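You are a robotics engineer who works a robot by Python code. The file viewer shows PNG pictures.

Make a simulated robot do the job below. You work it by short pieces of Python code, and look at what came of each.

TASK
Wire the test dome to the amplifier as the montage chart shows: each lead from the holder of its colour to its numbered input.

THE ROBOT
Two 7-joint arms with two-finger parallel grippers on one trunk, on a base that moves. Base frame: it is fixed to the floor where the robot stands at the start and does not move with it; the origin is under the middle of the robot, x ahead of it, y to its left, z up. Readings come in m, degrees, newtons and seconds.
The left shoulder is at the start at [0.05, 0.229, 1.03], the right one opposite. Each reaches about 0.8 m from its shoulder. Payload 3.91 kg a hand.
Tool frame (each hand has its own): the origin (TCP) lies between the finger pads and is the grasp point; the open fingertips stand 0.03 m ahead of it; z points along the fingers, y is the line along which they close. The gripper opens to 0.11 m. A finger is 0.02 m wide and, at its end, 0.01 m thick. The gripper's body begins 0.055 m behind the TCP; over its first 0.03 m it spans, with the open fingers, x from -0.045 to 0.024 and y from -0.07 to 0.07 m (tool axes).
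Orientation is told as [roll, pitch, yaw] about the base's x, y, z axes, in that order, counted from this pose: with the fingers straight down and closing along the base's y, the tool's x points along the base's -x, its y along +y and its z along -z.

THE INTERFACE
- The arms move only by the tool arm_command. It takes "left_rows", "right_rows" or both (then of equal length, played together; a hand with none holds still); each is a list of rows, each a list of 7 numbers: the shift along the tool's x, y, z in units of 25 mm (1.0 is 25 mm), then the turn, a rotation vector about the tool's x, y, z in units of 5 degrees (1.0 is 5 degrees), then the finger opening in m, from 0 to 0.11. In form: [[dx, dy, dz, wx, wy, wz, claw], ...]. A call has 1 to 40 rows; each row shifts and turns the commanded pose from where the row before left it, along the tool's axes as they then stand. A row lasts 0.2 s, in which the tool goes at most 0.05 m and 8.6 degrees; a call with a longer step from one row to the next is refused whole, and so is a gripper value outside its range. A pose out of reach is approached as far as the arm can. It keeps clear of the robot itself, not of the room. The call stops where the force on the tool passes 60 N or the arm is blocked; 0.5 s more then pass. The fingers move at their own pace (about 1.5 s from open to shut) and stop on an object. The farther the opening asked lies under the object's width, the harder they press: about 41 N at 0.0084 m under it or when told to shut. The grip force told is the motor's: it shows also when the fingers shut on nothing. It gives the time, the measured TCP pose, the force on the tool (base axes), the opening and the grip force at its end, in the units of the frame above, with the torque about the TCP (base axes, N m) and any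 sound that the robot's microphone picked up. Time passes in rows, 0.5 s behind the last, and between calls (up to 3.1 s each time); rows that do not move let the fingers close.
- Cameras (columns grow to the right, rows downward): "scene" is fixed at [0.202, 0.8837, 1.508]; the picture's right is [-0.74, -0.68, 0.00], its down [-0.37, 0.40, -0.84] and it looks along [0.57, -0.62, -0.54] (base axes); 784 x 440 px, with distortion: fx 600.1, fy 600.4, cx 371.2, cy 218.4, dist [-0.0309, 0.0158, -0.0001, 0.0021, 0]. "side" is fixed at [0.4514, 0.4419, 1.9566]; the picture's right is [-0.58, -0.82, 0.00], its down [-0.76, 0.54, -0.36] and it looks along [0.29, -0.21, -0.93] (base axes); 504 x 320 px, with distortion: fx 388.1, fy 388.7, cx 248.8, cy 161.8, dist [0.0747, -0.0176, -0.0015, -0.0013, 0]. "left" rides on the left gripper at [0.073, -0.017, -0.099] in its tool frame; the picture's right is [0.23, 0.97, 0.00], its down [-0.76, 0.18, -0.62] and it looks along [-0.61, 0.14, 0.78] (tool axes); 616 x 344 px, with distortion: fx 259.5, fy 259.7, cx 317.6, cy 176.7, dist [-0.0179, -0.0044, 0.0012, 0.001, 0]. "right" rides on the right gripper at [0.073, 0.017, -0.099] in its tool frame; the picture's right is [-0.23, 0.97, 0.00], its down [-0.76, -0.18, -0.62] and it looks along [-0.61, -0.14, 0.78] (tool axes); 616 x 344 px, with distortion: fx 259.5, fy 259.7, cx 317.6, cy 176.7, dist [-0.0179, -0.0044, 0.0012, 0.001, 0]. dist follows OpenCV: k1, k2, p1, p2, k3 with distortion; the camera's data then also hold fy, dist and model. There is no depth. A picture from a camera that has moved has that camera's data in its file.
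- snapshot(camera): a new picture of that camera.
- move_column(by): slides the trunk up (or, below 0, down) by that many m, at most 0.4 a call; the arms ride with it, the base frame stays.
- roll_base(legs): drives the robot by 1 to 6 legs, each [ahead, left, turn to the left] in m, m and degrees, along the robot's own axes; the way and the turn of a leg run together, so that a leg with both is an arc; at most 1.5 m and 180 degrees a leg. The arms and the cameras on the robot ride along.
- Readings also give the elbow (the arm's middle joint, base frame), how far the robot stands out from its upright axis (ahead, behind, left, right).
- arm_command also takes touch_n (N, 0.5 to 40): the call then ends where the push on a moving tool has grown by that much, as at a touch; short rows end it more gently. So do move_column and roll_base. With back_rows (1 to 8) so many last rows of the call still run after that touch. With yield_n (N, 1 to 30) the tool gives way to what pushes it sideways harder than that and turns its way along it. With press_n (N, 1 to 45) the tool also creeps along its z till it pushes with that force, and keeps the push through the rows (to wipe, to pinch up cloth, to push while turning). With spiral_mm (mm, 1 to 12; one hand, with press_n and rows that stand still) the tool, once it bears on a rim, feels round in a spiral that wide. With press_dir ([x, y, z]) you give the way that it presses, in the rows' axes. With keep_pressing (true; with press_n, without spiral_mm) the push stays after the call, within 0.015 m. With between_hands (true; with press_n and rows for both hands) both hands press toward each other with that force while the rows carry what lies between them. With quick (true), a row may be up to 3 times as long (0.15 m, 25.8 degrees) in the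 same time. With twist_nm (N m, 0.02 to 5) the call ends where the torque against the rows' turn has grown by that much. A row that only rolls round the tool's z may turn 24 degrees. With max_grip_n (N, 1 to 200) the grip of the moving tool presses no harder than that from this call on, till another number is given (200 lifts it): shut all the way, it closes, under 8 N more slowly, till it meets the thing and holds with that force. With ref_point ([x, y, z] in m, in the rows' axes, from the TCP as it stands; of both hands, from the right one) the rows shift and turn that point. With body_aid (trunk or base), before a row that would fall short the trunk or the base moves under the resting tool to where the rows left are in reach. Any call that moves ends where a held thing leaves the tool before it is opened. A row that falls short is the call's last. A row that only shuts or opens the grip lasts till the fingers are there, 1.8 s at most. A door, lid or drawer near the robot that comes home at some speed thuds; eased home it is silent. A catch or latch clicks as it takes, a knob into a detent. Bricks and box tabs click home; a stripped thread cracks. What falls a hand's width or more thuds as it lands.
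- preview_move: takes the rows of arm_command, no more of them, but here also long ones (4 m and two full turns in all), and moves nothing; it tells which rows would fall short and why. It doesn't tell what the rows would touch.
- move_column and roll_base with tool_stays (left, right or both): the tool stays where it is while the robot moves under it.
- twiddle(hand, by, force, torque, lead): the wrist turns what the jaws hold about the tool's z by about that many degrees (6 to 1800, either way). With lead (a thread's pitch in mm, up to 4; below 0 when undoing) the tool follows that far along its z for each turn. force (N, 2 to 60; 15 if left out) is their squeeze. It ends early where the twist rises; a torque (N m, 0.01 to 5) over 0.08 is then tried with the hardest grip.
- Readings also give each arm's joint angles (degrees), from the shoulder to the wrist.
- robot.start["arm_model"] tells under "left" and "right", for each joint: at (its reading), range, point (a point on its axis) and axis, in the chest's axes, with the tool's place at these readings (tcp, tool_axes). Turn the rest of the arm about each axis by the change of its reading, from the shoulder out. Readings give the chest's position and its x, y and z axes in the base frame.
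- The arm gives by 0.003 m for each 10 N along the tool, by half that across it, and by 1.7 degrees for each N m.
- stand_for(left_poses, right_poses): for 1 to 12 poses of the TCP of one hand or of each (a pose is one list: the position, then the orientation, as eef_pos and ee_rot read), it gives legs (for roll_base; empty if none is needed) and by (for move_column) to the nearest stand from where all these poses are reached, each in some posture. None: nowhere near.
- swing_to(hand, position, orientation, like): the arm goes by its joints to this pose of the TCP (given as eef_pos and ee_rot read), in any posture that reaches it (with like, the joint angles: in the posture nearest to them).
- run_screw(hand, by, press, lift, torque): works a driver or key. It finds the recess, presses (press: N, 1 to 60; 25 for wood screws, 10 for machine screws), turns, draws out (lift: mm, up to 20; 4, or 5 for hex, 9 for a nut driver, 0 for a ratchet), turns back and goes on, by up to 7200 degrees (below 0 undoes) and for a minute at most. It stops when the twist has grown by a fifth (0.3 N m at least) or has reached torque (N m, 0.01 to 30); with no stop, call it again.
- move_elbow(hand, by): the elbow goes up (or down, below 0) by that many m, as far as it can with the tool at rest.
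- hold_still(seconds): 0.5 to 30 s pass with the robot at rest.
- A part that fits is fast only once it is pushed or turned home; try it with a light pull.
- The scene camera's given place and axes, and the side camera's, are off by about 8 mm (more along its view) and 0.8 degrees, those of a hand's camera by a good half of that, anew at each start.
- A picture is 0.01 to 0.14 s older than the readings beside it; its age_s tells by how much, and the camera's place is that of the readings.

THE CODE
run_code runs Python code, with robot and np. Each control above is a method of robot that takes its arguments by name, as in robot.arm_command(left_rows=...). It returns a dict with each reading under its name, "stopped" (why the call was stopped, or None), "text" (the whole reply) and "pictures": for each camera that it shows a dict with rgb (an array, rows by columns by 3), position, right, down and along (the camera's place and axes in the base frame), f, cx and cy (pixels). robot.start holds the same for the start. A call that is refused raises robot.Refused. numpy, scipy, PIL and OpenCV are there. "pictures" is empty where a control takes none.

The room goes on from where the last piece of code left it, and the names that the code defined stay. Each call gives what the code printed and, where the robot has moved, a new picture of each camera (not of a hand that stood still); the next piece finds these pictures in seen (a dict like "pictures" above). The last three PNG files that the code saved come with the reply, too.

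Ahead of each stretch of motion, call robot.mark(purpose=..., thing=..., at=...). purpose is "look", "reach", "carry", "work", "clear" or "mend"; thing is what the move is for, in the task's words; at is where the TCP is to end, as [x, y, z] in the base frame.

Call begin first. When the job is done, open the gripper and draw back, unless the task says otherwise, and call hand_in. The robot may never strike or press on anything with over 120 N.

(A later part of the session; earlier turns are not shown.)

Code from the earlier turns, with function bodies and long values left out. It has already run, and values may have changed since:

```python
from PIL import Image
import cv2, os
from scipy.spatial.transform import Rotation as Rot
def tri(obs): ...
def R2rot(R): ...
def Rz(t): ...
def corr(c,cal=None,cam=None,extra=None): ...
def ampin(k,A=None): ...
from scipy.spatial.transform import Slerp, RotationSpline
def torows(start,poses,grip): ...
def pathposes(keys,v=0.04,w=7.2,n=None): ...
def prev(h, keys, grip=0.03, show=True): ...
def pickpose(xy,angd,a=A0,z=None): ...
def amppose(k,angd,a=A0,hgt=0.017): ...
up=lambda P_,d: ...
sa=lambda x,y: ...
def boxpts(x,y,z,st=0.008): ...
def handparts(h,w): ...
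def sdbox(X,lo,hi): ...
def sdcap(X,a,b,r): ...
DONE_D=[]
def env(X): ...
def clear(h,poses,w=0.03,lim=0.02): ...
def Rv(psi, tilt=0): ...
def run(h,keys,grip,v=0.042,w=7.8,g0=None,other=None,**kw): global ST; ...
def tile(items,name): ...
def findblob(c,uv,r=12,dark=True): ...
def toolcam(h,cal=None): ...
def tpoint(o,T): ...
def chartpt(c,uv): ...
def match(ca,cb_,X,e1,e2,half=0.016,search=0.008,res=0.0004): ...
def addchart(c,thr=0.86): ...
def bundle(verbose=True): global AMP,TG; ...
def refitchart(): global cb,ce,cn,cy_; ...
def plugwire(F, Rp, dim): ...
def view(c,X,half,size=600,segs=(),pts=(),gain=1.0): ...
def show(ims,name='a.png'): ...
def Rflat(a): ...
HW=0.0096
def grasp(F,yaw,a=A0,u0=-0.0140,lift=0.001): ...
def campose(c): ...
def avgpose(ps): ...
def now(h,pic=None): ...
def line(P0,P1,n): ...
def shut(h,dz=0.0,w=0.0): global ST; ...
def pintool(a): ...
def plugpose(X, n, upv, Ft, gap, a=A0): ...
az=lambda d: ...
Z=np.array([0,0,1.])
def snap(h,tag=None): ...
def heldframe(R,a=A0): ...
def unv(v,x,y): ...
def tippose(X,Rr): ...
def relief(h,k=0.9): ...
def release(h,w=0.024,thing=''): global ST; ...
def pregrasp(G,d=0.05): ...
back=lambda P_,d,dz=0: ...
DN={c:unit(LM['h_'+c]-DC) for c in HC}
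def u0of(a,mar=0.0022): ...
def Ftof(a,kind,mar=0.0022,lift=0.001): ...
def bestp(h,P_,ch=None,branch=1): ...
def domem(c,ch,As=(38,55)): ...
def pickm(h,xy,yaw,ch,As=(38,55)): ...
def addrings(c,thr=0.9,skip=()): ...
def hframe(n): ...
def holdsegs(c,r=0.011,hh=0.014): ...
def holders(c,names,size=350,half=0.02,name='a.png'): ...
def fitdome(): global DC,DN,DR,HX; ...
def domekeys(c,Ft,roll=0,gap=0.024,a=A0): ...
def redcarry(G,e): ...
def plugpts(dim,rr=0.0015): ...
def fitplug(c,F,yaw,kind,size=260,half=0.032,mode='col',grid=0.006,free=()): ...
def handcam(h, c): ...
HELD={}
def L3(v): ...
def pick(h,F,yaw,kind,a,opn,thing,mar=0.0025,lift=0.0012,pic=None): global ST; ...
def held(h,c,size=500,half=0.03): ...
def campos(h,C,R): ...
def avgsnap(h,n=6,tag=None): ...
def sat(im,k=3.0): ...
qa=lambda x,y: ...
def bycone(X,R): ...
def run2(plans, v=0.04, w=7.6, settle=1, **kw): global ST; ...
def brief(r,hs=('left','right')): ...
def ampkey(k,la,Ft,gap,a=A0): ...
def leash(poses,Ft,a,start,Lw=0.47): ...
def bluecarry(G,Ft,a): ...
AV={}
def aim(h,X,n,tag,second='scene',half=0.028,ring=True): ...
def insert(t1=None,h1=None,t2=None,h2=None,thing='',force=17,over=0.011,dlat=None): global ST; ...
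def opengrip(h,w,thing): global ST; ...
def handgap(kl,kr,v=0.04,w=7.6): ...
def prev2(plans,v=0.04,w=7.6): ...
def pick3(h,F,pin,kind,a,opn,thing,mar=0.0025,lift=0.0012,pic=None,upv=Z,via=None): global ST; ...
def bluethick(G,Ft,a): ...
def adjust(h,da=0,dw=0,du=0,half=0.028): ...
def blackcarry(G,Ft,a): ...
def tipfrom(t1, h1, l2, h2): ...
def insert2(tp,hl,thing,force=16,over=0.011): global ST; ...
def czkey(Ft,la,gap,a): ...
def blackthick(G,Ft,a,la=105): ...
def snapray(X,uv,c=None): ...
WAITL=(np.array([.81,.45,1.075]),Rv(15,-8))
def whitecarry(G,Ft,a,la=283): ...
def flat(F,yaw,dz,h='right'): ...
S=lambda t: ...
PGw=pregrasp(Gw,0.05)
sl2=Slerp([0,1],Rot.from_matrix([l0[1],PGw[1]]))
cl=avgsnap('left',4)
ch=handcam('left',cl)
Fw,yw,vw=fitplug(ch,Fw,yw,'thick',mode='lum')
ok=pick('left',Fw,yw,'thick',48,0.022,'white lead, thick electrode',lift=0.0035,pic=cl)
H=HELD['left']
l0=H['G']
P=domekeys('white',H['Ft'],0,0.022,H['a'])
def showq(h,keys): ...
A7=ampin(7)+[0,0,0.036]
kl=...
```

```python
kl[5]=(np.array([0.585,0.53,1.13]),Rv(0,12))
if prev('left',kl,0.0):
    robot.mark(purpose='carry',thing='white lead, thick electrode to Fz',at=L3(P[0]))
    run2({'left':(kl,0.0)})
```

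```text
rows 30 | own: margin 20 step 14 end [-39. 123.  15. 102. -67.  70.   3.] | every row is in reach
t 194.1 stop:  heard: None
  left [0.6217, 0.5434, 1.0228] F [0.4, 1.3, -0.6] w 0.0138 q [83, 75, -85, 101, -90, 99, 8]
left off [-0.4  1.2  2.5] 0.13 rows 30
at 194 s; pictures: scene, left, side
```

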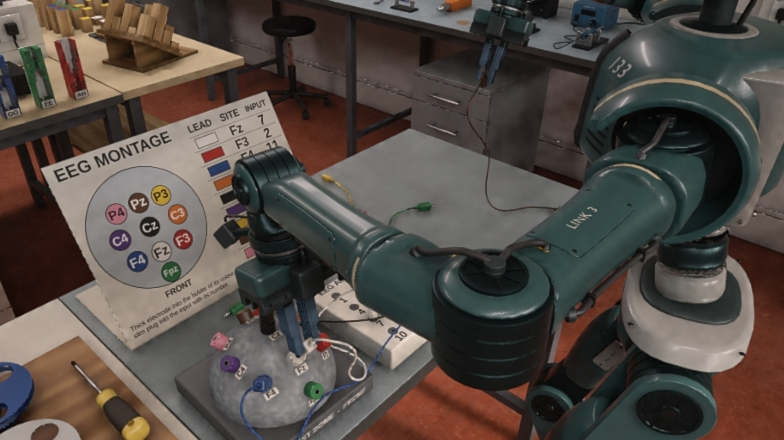

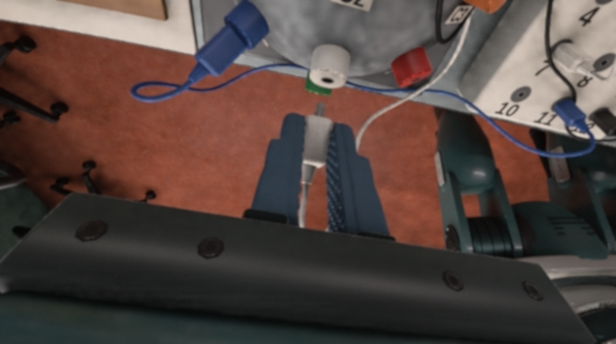

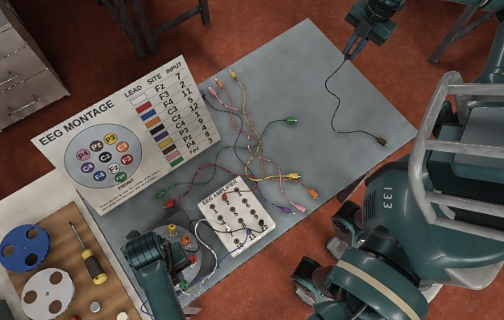

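```python
seen['left']=avgsnap('left',3)
aim('left',HX['white'],DN['white'],'white_aim',second='scene')
```

```text
ring 0.23 [-5.  -0.6]
tip-hole [-7.9  1.  11.3] along 13.8 tilt 0.0
at 194 s; pictures: a.png
```

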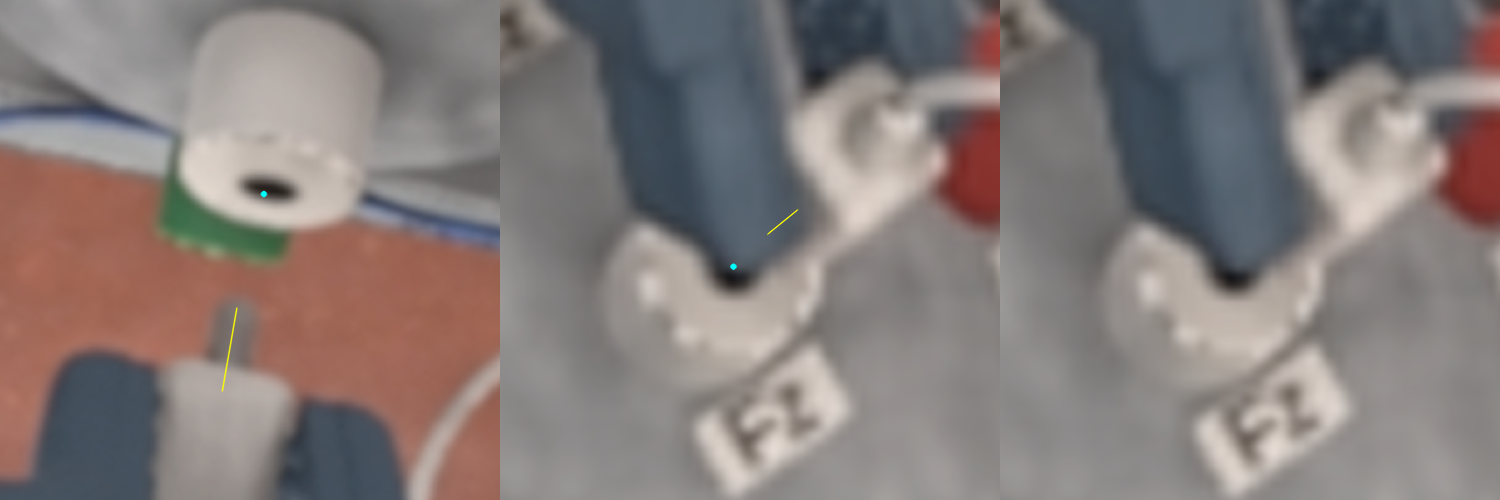

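```python
adjust('left')
cc_=corr(avgsnap('scene',4));show([view(cc_,np.array([0.62,0.47,0.93]),0.13,700,gain=1.3),view(corr(avgsnap('side',4)),np.array([0.66,0.42,0.93]),0.15,700,gain=1.3)],'c.png')
```

```text
at 194 s; pictures: b.png, c.png
```

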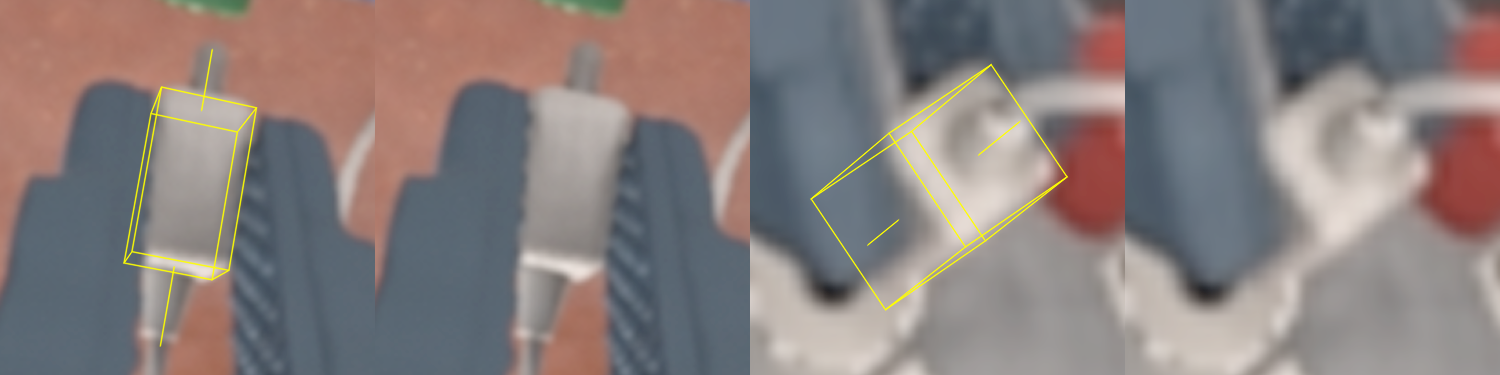

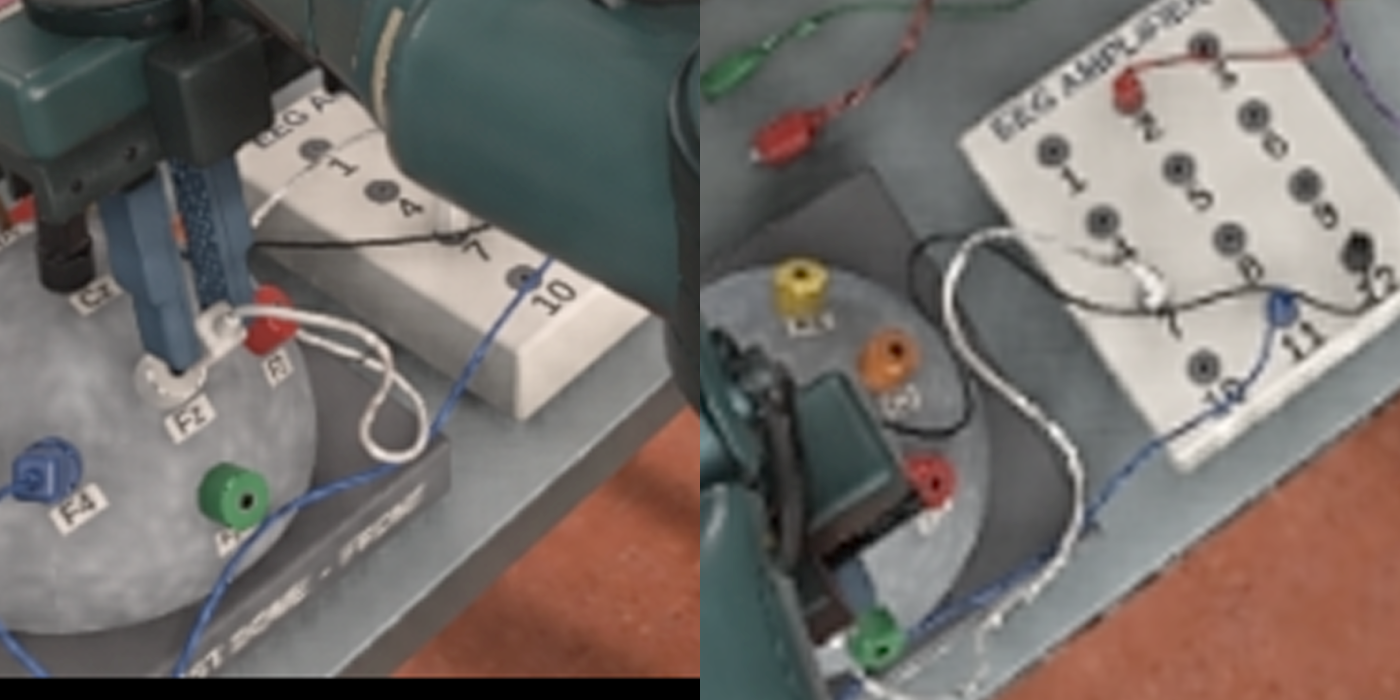

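```python
print(insert((237,304),(268,188),thing='white lead, thick electrode into Fz',force=16))
```

```text
tip vs model [ 0.3  0.  -0.2] hole vs map [ 0.6 -0.4 -0.3]
shift [-0.1 -1.2 -0.1] gap 14.1
t 197.3 stop: stopped in row 14 (left hand): the force on the tool changed by as much as was asked; the  heard: snap
  left [0.6351, 0.54, 1.0026] F [-4.7, 0.9, 2.7] w 0.0138 q [82, 72, -87, 98, -91, 97, 9]
depth 8.6 side [-0.1 -0.9 -0. ]
snap
at 197 s; pictures: scene, left, side, a.png
```

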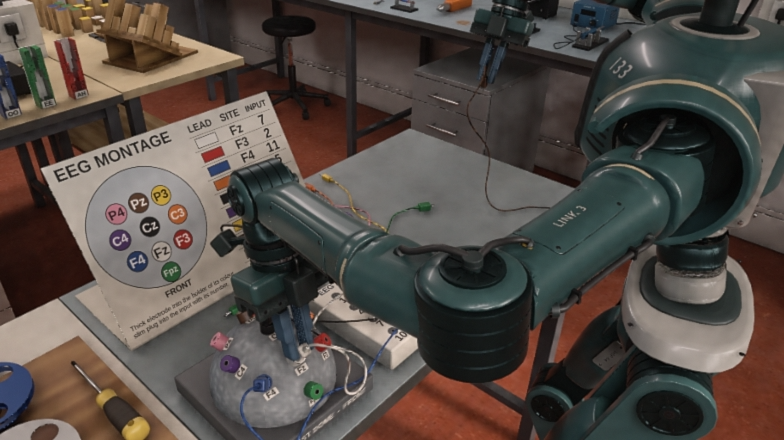

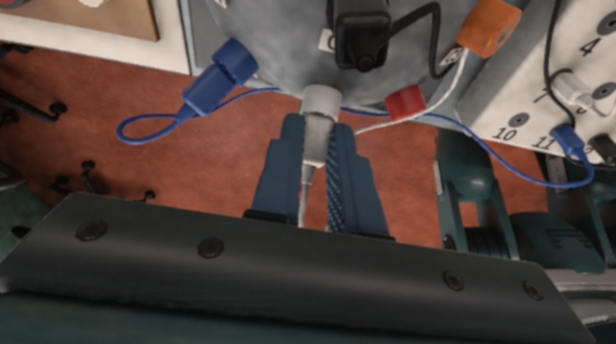

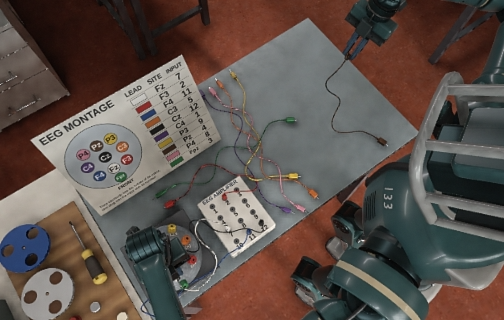

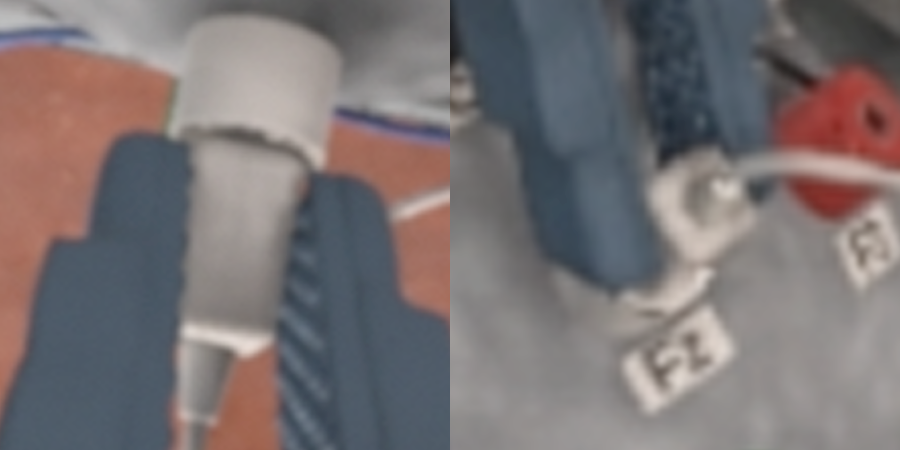

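```python
cl=avgsnap('left',8);ch=handcam('left',cl);X=AV['hl'];n=AV['n']
cc_=corr(avgsnap('scene',8))
Xb=HX['blue']
show([view(ch,X,0.018,500,gain=1.2),view(ch,Xb,0.022,500,gain=1.6),view(cc_,X,0.02,500,gain=1.2)])
p,R=now('left',cl);print('finger corner above face',[round(((p+R@np.array([sx*HW,0,0.03]))-X)@n*1e3,1) for sx in(1,-1)])
```

```text
finger corner above face [np.float64(1.9), np.float64(16.2)]
at 197 s; pictures: a.png
```

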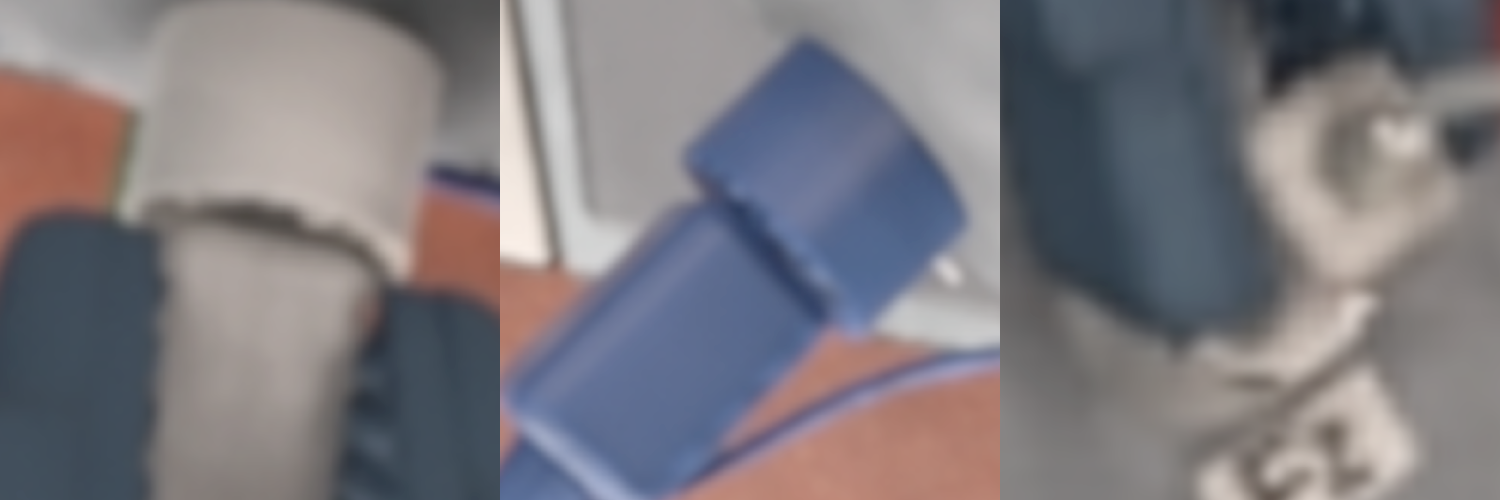

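```python
DONE_D.append('white')
H=HELD['right'];r0=now('right',snap('right'))
P4=ampkey(4,272,H['Ft'],0.024,H['a'])
sl=Slerp([0,1],Rot.from_matrix([r0[1],P4[1]]));S=lambda t:sl(t).as_matrix()
kr=[r0,(np.array([0.85,0.02,1.19]),S(.3)),(np.array([0.78,0.22,1.20]),S(.7)),(np.array([0.715,0.33,1.10]),S(1)),up(P4,0.04),P4]
print(leash(pathposes(kr),H['Ft'],H['a'],(0.64,-0.175),0.48))
print(clear('right',pathposes(kr),0.011,0.02));showq('right',kr)
for F,y in (((0.70,-0.08),-100),((0.72,-0.04),-100),((0.68,-0.06),-110)):
    g=grasp(np.array([*F,0.857]),y,48,u0of(48,0.0025),0.0012);m,q=bestp('left',g,None,1);print(F,y,round(m),None if q is None else q.round())
for a in (40,48,56):
  for roll in (-90,-60,-30,0,30,60,90,180):
    P=domekeys('brown',Ftof(a,'thick'),roll,0.022,a);m,q=bestp('left',P,None,1);print('Pz',a,roll,P[0].round(3),round(m),None if q is None else q.round(),clear('left',[P,domekeys('brown',Ftof(a,'thick'),roll,0.0,a)],0.026,0.012))
```

```text
[[0.644, -0.169], [0.657, -0.146], [0.669, -0.122], [0.679, -0.095], [0.687, -0.067], [0.69, -0.052], [0.691, -0.047]]
tip-aplug 17@19 fing-aplug 17@19
[ 0.819 -0.15   1.128] 27 [ 116.   80. -103.  117.  112.  -81.  -49.]
[0.85 0.02 1.19] 41 [ 117.   49. -101.  103.  119.  -72.  -32.]
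[0.78 0.22 1.2 ] 43 [108.  20. -89.  94. 108. -63.  -4.]
[0.715 0.33  1.1  ] 25 [ 96.   2. -92.  90.  87. -52.  15.]
[0.702 0.346 0.992] 22 [ 77.  -1. -91.  86.  68. -52.  15.]
[0.702 0.346 0.952] 21 [ 72.  -2. -93.  83.  64. -49.  13.]
(0.7, -0.08) -100 28 [ 58.   5. -92.  87. -94.  50. -43.]
(0.72, -0.04) -100 33 [ 61.  10. -92.  86. -87.  50. -50.]
(0.68, -0.06) -110 30 [ 59.   7. -92.  87. -86.  55. -56.]
Pz 40 -90 [0.781 0.559 1.012] -1 None tip-hold 9@1
Pz 40 -60 [0.772 0.557 1.018] 9 [  92.   32. -135.   19.  -25.  106.   96.] tip-hold 9@1
Pz 40 -30 [0.766 0.549 1.022] 28 [  99.   54. -110.   64.  -61.   82.  144.] tip-hold 9@1
Pz 40 0 [0.763 0.539 1.024] -1 None tip-hold 9@1
Pz 40 30 [0.765 0.529 1.022] 31 [ 101.   53. -109.   91. -102.   84. -135.] tip-hold 9@1
Pz 40 60 [0.771 0.521 1.018] 22 [ 104.   40. -121.   84. -104.   93. -104.] tip-hold 9@1
Pz 40 90 [0.78  0.518 1.012] 13 [ 100.   24. -131.   66.  -95.  102.  -84.] tip-hold 9@1
Pz 40 180 [0.797 0.538 1.   ] -1 None wrist-chart -16@1 tip-hold 9@1
Pz 48 -90 [0.78  0.561 1.01 ] -1 None tip-hold 8@1
Pz 48 -60 [0.77  0.559 1.017] 10 [  90.   36. -129.   21.  -23.  105.   97.] tip-hold 8@1
Pz 48 -30 [0.763 0.55  1.021] 30 [ 101.   59. -114.   68.  -55.   75.  142.] tip-hold 8@1
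Pz 48 0 [0.76  0.539 1.023] 1 [  40.   36.   -7.   90. -137.  112.  171.] tip-hold 8@1
Pz 48 30 [0.763 0.528 1.021] 36 [ 101.   57. -111.   98. -110.   79. -130.] tip-hold 8@1
Pz 48 60 [0.769 0.519 1.017] 22 [ 103.   41. -121.   91. -112.   93.  -99.] tip-hold 8@1
Pz 48 90 [0.779 0.516 1.01 ] 11 [  44.  -12.   12.   70.  103.  104. -150.] tip-hold 8@1
Pz 48 180 [0.798 0.538 0.998] -1 None wrist-chart -30@1 tip-hold 8@1
Pz 56 -90 [0.778 0.563 1.008] -1 None tip-hold 7@1
Pz 56 -60 [0.768 0.56  1.015] 12 [  90.   39. -131.   23.  -15.  103.   96.] tip-hold 7@1
Pz 56 -30 [0.761 0.551 1.02 ] 31 [  93.   64. -103.   72.  -57.   71.  141.] tip-hold 7@1
Pz 56 0 [0.758 0.539 1.022] 5 [  33.   32.    3.   96. -141.  109.  167.] tip-hold 7@1
Pz 56 30 [0.76  0.527 1.02 ] 35 [  90.   62.  -97.  105. -122.   80. -128.] tip-hold 7@1
Pz 56 60 [0.767 0.518 1.015] 22 [ 102.   43. -122.   97. -121.   93.  -95.] tip-hold 7@1
Pz 56 90 [0.777 0.514 1.008] 10 [ 101.   21. -137.   75. -105.  102.  -76.] tip-hold 7@1
Pz 56 180 [0.798 0.538 0.995] -1 None wrist-chart -44@0 tip-hold 7@1
at 197 s; pictures: none, as the robot has not moved
```

```python
opengrip('left',0.026,'white lead, thick electrode')
l0=now('left',snap('left'));print(WAITL[0])
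kl=[l0,back(l0,0.045,0.02),(np.array([0.72,0.51,1.12]),Rv(8,-10)),WAITL]
r0=now('right',snap('right'));kr[0]=r0
n=max(len(pathposes(kl)),len(pathposes(kr)))
print(clear('left',pathposes(kl),0.026,0.02),'gap',handgap(kl,kr))
if prev2({'left':kl,'right':kr}):
    robot.mark(purpose='carry',thing='brown lead, slim plug to input 4',at=L3(P4[0]))
    run2({'left':(kl,0.026),'right':(kr,0.0)})
    seen['right']=avgsnap('right',3)
    aim('right',ampin(4),Z,'brown_aim',second='scene')
```

```text
t 198.0 stop:  heard: None
  left [0.6354, 0.5426, 1.0037] F [-0.1, -0.1, 0.0] w 0.0259 q [82, 72, -87, 98, -91, 97, 8]
[0.81  0.45  1.075]
tip-dplug 4@0 gap 0.09192646233098818
every row is in reach
t 202.7 stop:  heard: None
  left [0.8083, 0.449, 1.0741] F [-0.3, -0.3, 0.1] w 0.0259 q [95, 40, -91, 70, -83, 99, 29]
  right [0.7019, 0.3448, 0.9516] F [0.4, 0.3, -0.4] w 0.0107 q [87, -4, -109, 83, 74, -34, 22]
left off [-1.7 -1.  -0.9] 0.6 rows 22
right off [-0.3 -0.8  0.1] 0.2 rows 22
ring 0.95 [0.2 2. ]
tip-hole [-0.1  0.1 10. ] along 10.0 tilt 0.2
at 203 s; pictures: scene, right, left, side, a.png
```

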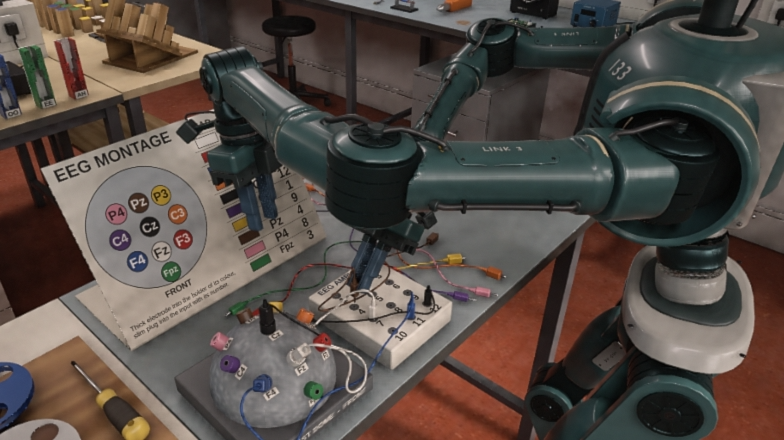

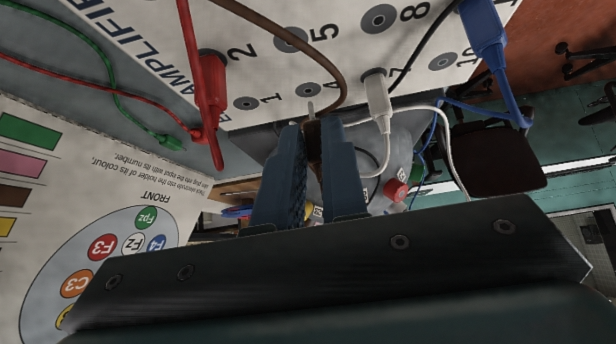

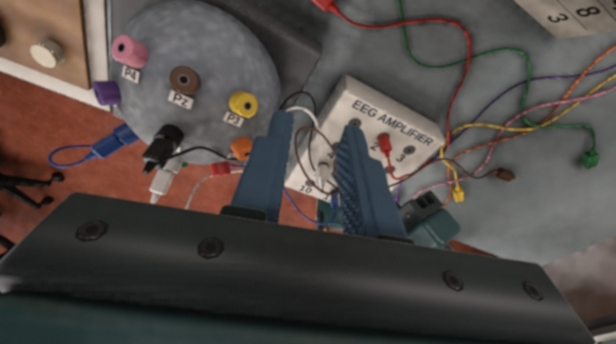

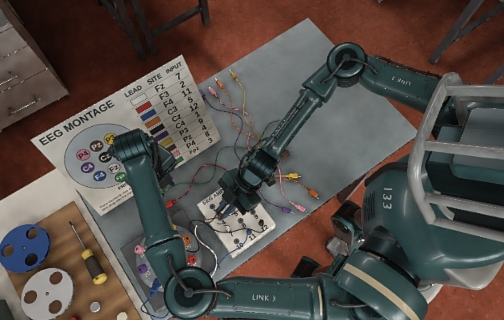

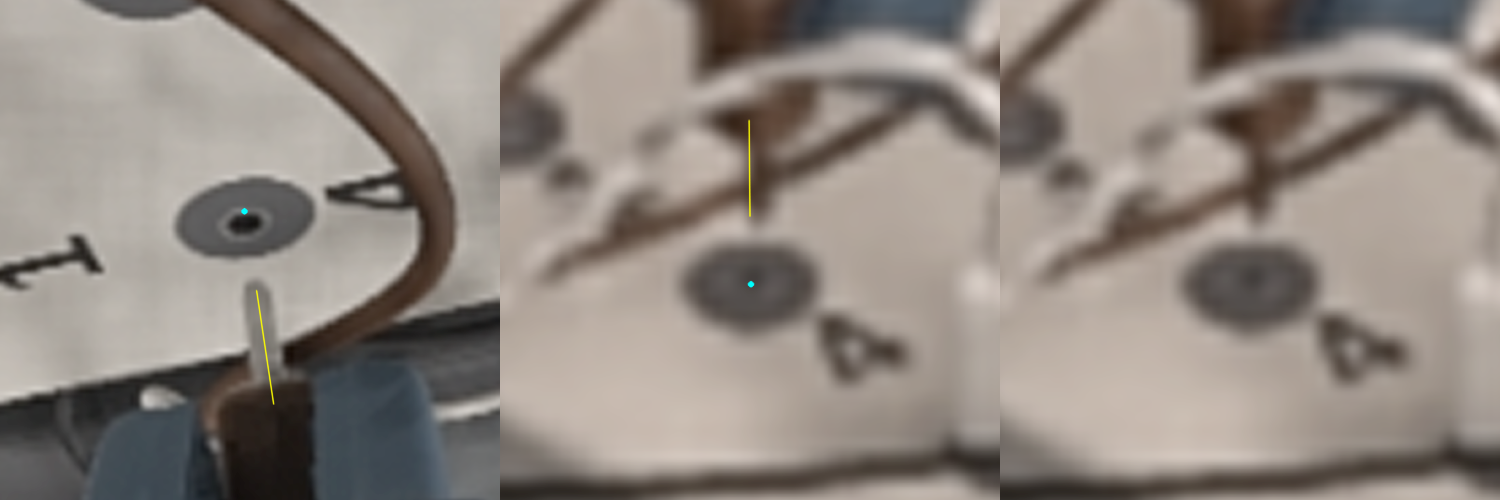

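```python
tp,hl=tipfrom((257,288),(244,221),(757,140,759,215),(751,281))
poly=np.array([(540,275),(640,235),(760,180),(850,135),(920,95),(1000,60)],float)
pp=np.concatenate([np.linspace(a,b,20) for a,b in zip(poly[:-1],poly[1:])])
for uv in [(215,400),(330,345),(400,305),(438,230),(400,150),(320,70),(230,5)]:
    res=[tri([(AV['ch'],unv(AV['v1'],*uv)),(AV['c2'],unv(AV['v2'],*q))]) for q in pp];i=int(np.argmin([np.abs(r[1]).max() for r in res]))
    print(uv,pp[i].round(),((res[i][0]-hl)*1e3).round(1),round(np.abs(res[i][1]).max()*1e3,1))
show([view(corr(avgsnap('scene',4)),hl+[0,0,0.03],0.06,700,gain=1.3),view(handcam('left',avgsnap('left',4)),hl+[0,0,0.03],0.06,700,gain=1.3)],'c.png')
```

```text
tip vs model u,v,w [0.1 0.1 0.1] own shift [-0.2 -0.6 -0.9]
(215, 400) [540. 275.] [-12.3 -14.9  16.8] 19.6
(330, 345) [540. 275.] [-19.4 -12.3  15.9] 13.5
(400, 305) [540. 275.] [-23.8 -11.5  15. ] 9.5
(438, 230) [540. 275.] [-25.6 -13.9  11.2] 5.7
(400, 150) [540. 275.] [-22.2 -18.8   5.2] 4.7
(320, 70) [540. 275.] [-16.4 -24.7  -1.6] 5.2
(230, 5) [540. 275.] [-10.3 -30.1  -7.6] 6.5
at 203 s; pictures: c.png
```

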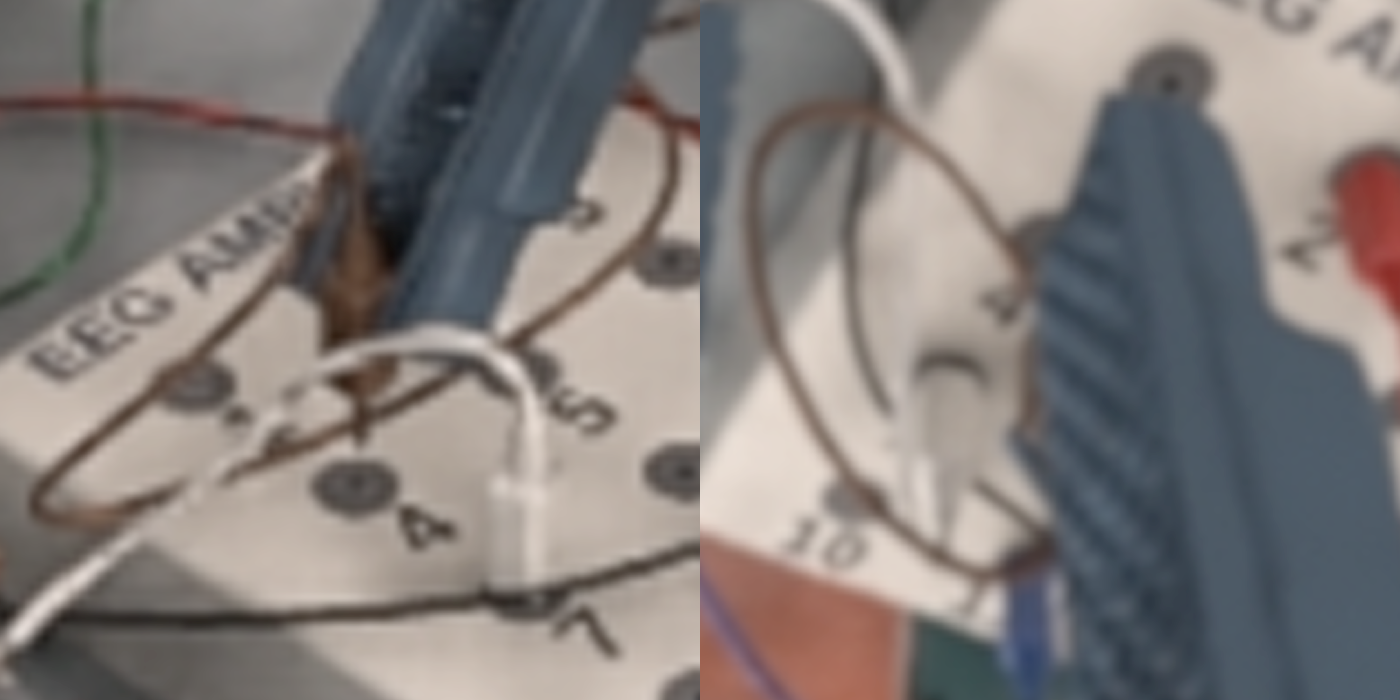

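```python
tp,hl=tipfrom((257,288),(244,221),(257,140,259,215),(251,281))
pp2=pp-[500,0]
for uv in [(215,400),(330,345),(400,305),(438,230),(400,150),(320,70),(230,5)]:
    res=[tri([(AV['ch'],unv(AV['v1'],*uv)),(AV['c2'],unv(AV['v2'],*q))]) for q in pp2];i=int(np.argmin([np.abs(r[1]).max() for r in res]))
    print(uv,pp2[i].round(),((res[i][0]-hl)*1e3).round(1),round(np.abs(res[i][1]).max()*1e3,1))
p,R=AV['pose'];print('finger corners',[((p+R@np.array([sx*HW,sy*0.0155,0.03])-tp)*1e3).round(1) for sx in(1,-1) for sy in (1,-1)])
```

```text
tip vs model u,v,w [-0.1  0.2  0.5] own shift [-0.2 -0.6 -0.9]
(215, 400) [ 40. 275.] [ 9.4 22.9  9.7] 0.1
(330, 345) [331. 144.] [-7.7 -6.  20.4] 0.0
(400, 305) [479.  69.] [-15.5 -21.7  26. ] 0.0
(438, 230) [500.  60.] [-17.6 -26.3  23.7] 2.8
(400, 150) [500.  60.] [-14.6 -30.9  18.6] 3.8
(320, 70) [500.  60.] [ -9.4 -36.2  12.7] 3.4
(230, 5) [500.  60.] [ -3.9 -40.9   7.5] 2.3
finger corners [array([-15. , -12.3,  17.1]), array([ 16. , -11.3,  17.2]), array([-15.5,   2.9,  28.9]), array([15.5,  3.9, 29. ])]
at 203 s; pictures: none, as the robot has not moved
```

```python
s0=AV['pose'];d0=hl-tp;base=(s0[0]+[d0[0],d0[1],0],s0[1]);gap=-d0[2];print(gap)
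k1=(base[0]+[0.026,0,0.002],s0[1]);k2=(base[0]+[0.028,0,-(gap-0.004)],s0[1])
print(clear('right',[k1,k2],0.011,0.02))
robot.mark(purpose='mend',thing='brown wire beside input 4',at=L3(base[0]+[0,0,-(gap-0.004)]))
run2({'right':([s0,k1,k2],0.0)},v=0.012,settle=0)
cr=avgsnap('right',3);ch=handcam('right',cr);cc_=corr(avgsnap('scene',4))
show([view(ch,hl+[0.014,0,0.015],0.05,700,gain=1.3),view(cc_,hl+[0.014,0,0.025],0.06,700,gain=1.3)],'c.png')
```

```text
0.009202392833999928
fing-aplug 6@1 tip-aplug 10@1
t 204.0 stop:  heard: None
  right [0.73, 0.3471, 0.9467] F [1.0, -0.3, -0.7] w 0.0107 q [85, -4, -109, 78, 80, -33, 12]
right off [-0.4  0.5  0.4] 0.01 rows 5
at 204 s; pictures: scene, right, side, c.png
```

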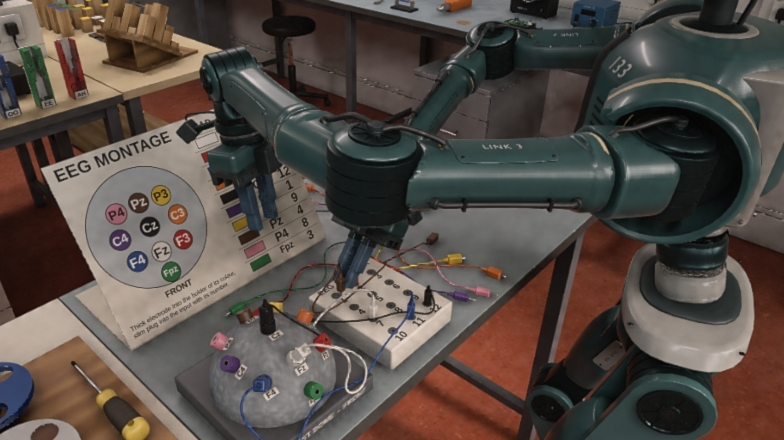

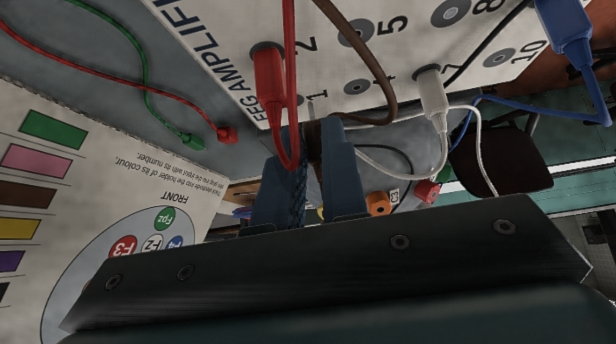

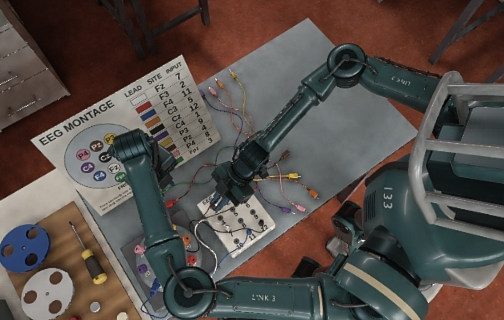

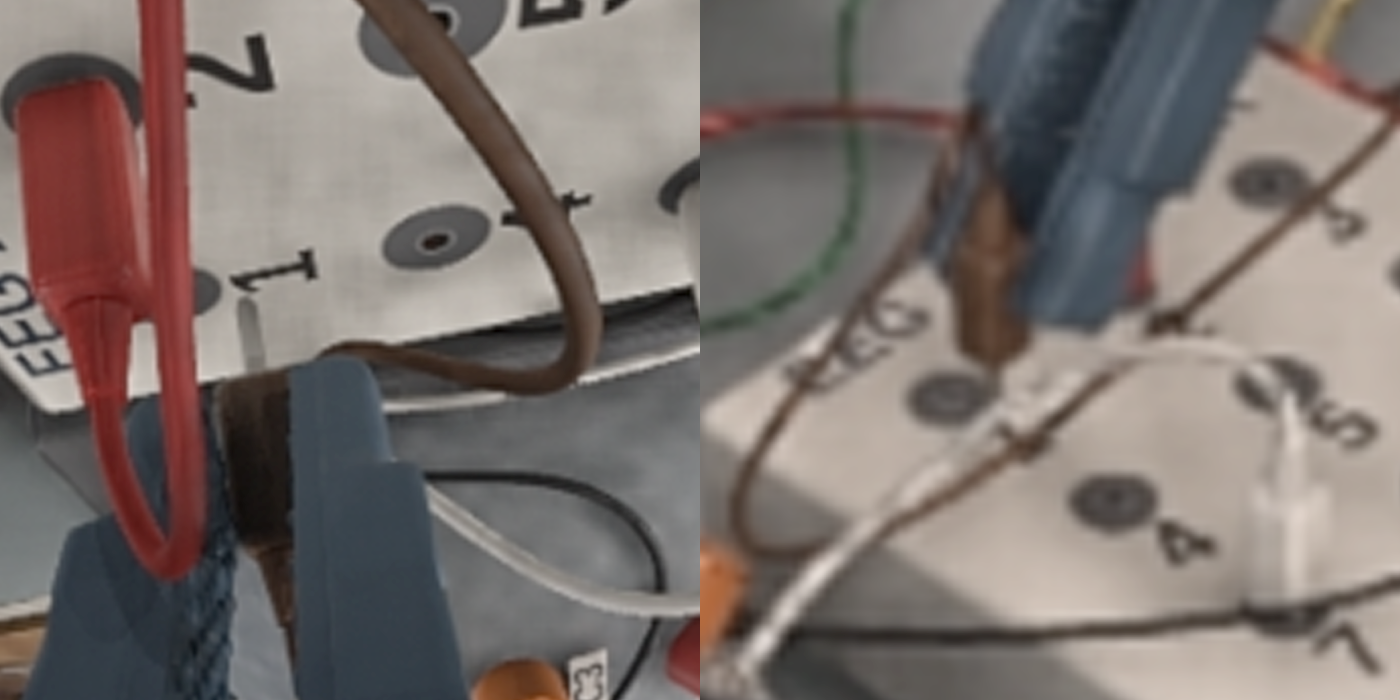

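```python
s1=now('right',cr);k3=(base[0]+[0,0,-(gap-0.0045)],s0[1])
run2({'right':([s1,k3],0.0)},v=0.01,settle=1)
seen['right']=avgsnap('right',3)
aim('right',ampin(4),Z,'brown_aim2',second='scene',half=0.035)
```

```text
t 205.4 stop:  heard: None
  right [0.703, 0.3474, 0.9466] F [0.1, -0.5, 0.2] w 0.0107 q [85, -5, -110, 82, 74, -33, 21]
right off [ 0.6  0.8 -0.2] 0.01 rows 6
ring 0.92 [0.4 2.4]
tip-hole [1.7 1.9 5.2] along 5.2 tilt 0.2
at 205 s; pictures: scene, right, side, a.png
```

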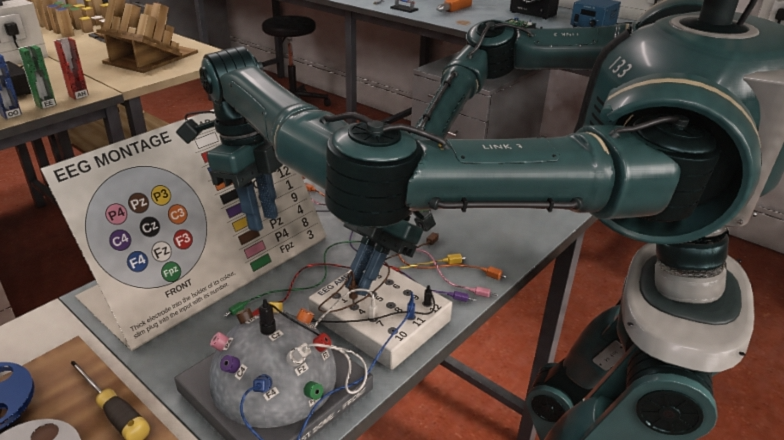

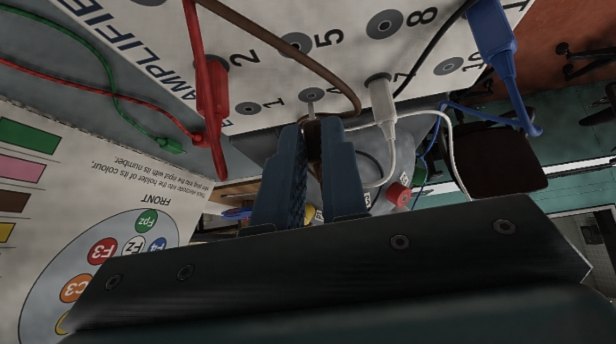

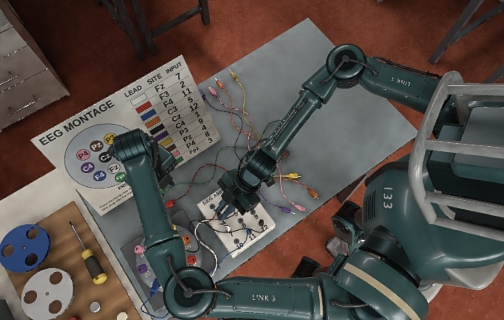

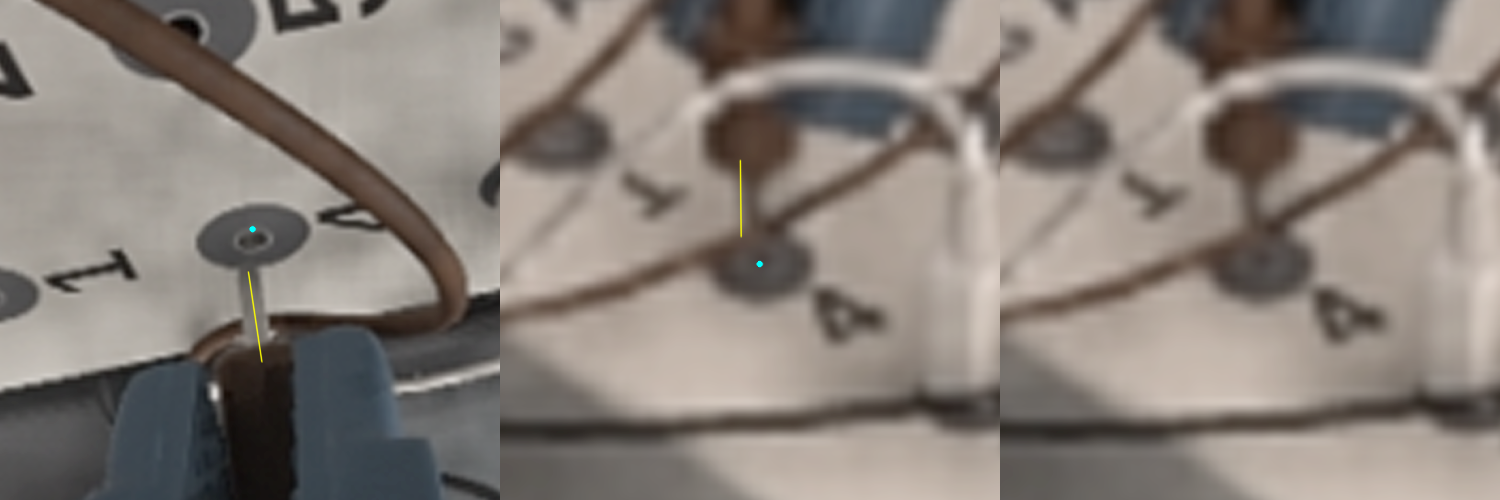

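```python
tp,hl=tipfrom((249,268),(252,239),(248,180,251,225),(261,261))
poly=np.array([(0,315),(80,297),(200,252),(270,222),(400,155),(460,110),(499,65)],float)
pp2=np.concatenate([np.linspace(a,b,30) for a,b in zip(poly[:-1],poly[1:])])
for uv in [(205,350),(250,328),(310,325),(380,327),(440,318),(455,285),(400,205),(300,125)]:
    res=[tri([(AV['ch'],unv(AV['v1'],*uv)),(AV['c2'],unv(AV['v2'],*q))]) for q in pp2];i=int(np.argmin([np.abs(r[1]).max() for r in res]))
    print(uv,pp2[i].round(),((res[i][0]-hl)*1e3).round(1),round(np.abs(res[i][1]).max()*1e3,1))
print('tip',((tp-hl)*1e3).round(1))
```

```text
tip vs model u,v,w [0.1 0.3 0.6] own shift [-0.3 -0.7 -1.2]
(205, 350) [ 50. 304.] [13.1 27.4  1.5] 0.0
(250, 328) [159. 268.] [ 3.8 15.   5.7] 0.1
(310, 325) [260. 226.] [-5.9  4.7 12.4] 0.0
(380, 327) [369. 171.] [-15.3  -7.1  20.5] 0.0
(440, 318) [499.  65.] [-21.5 -27.   30.7] 0.0
(455, 285) [499.  65.] [-22.1 -28.5  29. ] 1.7
(400, 205) [499.  65.] [-17.2 -34.5  22.3] 2.2
(300, 125) [499.  65.] [ -9.7 -41.5  14.7] 1.0
tip [1.1 0.7 4. ]
at 205 s; pictures: none, as the robot has not moved
```

```python
s1=AV['pose'];d0=hl-tp;b2=(s1[0]+[d0[0],d0[1],0],s1[1])
k1=(b2[0]+[-0.012,0.019,-0.001],s1[1])
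print(clear('right',[k1],0.011,0.02))
po=line(s1,k1,3)+[k1]+line(k1,b2,3)
ST=robot.arm_command(right_rows=torows(s1,po+[b2],0.0));brief(ST,['right'])
seen['right']=avgsnap('right',3)
aim('right',ampin(4),Z,'brown_aim3',second='scene',half=0.035)
```

```text
tip-aplug 6@0 fing-aplug 11@0
t 207.2 stop:  heard: None
  right [0.7007, 0.3461, 0.9452] F [-0.7, -0.2, 0.2] w 0.0107 q [85, -5, -110, 82, 73, -33, 22]
ring 0.75 [-0.6  0.8]
tip-hole [-0.   0.4  4.9] along 4.9 tilt 0.2
at 207 s; pictures: scene, side, a.png
```

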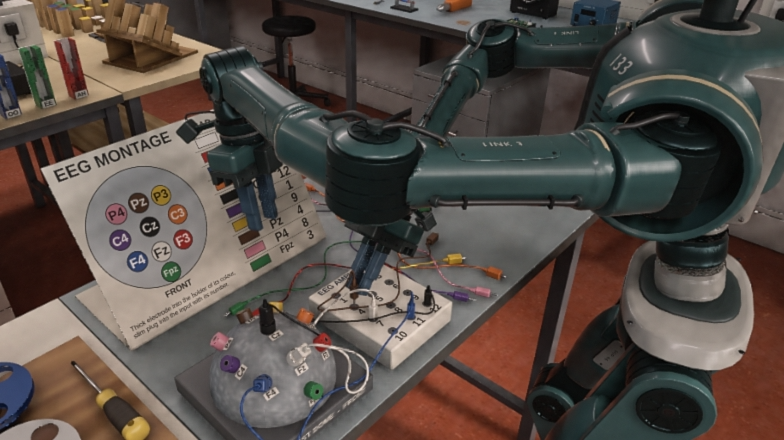

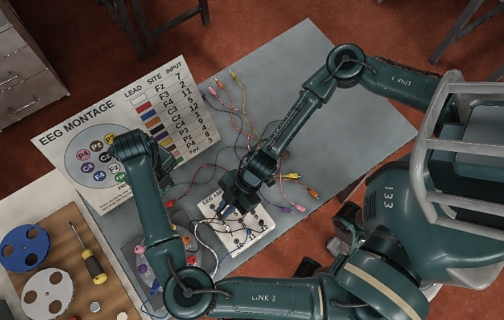

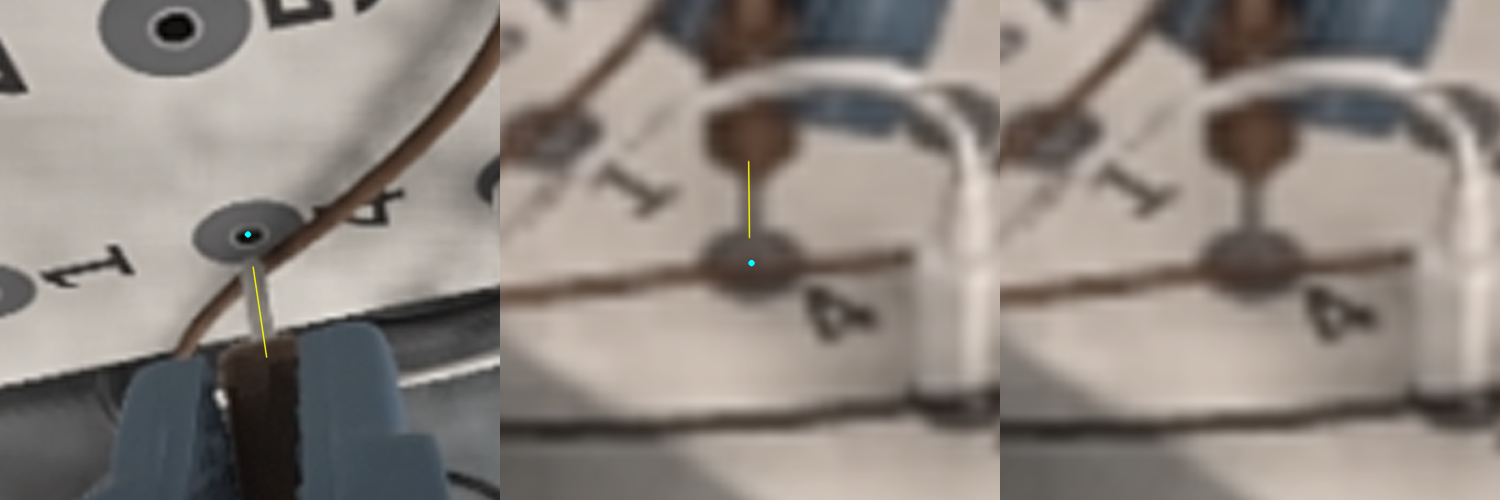

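```python
tp,hl=tipfrom((254,266),(249,235),(250,180,251,225),(251,260))
poly=np.array([(0,297),(200,278),(300,268),(410,257)],float)
pp2=np.concatenate([np.linspace(a,b,40) for a,b in zip(poly[:-1],poly[1:])])
for uv in [(182,350),(210,315),(240,285),(280,252),(330,216),(400,160),(460,95),(495,40)]:
    res=[tri([(AV['ch'],unv(AV['v1'],*uv)),(AV['c2'],unv(AV['v2'],*q))]) for q in pp2];i=int(np.argmin([np.abs(r[1]).max() for r in res]))
    print(uv,pp2[i].round(),((res[i][0]-hl)*1e3).round(1),round(np.abs(res[i][1]).max()*1e3,1))
print('tip',((tp-hl)*1e3).round(1))
cr=seen['right'];Image.fromarray(cv2.resize(cr['rgb'],None,fx=2.2,fy=2.2,interpolation=cv2.INTER_CUBIC)).save('r.png')
show([view(corr(avgsnap('scene',4)),hl+[0,0,0.02],0.09,700,gain=1.3),view(handcam('left',avgsnap('left',4)),hl+[0,-0.05,0.0],0.16,700,gain=1.3)],'c.png')
```

```text
tip vs model u,v,w [-0.2  0.2  0.3] own shift [ 0.2 -0.1 -0.1]
(182, 350) [ 31. 294.] [16.6 27.   1.7] 0.0
(210, 315) [113. 286.] [ 9.7 17.8  1.4] 0.1
(240, 285) [179. 280.] [ 3.6 10.6  1.4] 0.1
(280, 252) [259. 272.] [-3.8  2.4  2.2] 0.0
(330, 216) [339. 264.] [-11.7  -5.6   3.2] 0.0
(400, 160) [410. 257.] [-20.2 -13.3   3.3] 1.9
(460, 95) [410. 257.] [-24.1 -15.8   0.9] 7.0
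(495, 40) [410. 257.] [-25.9 -18.6  -1.4] 10.4
tip [-0.1 -0.   5. ]
at 207 s; pictures: r.png, c.png
```

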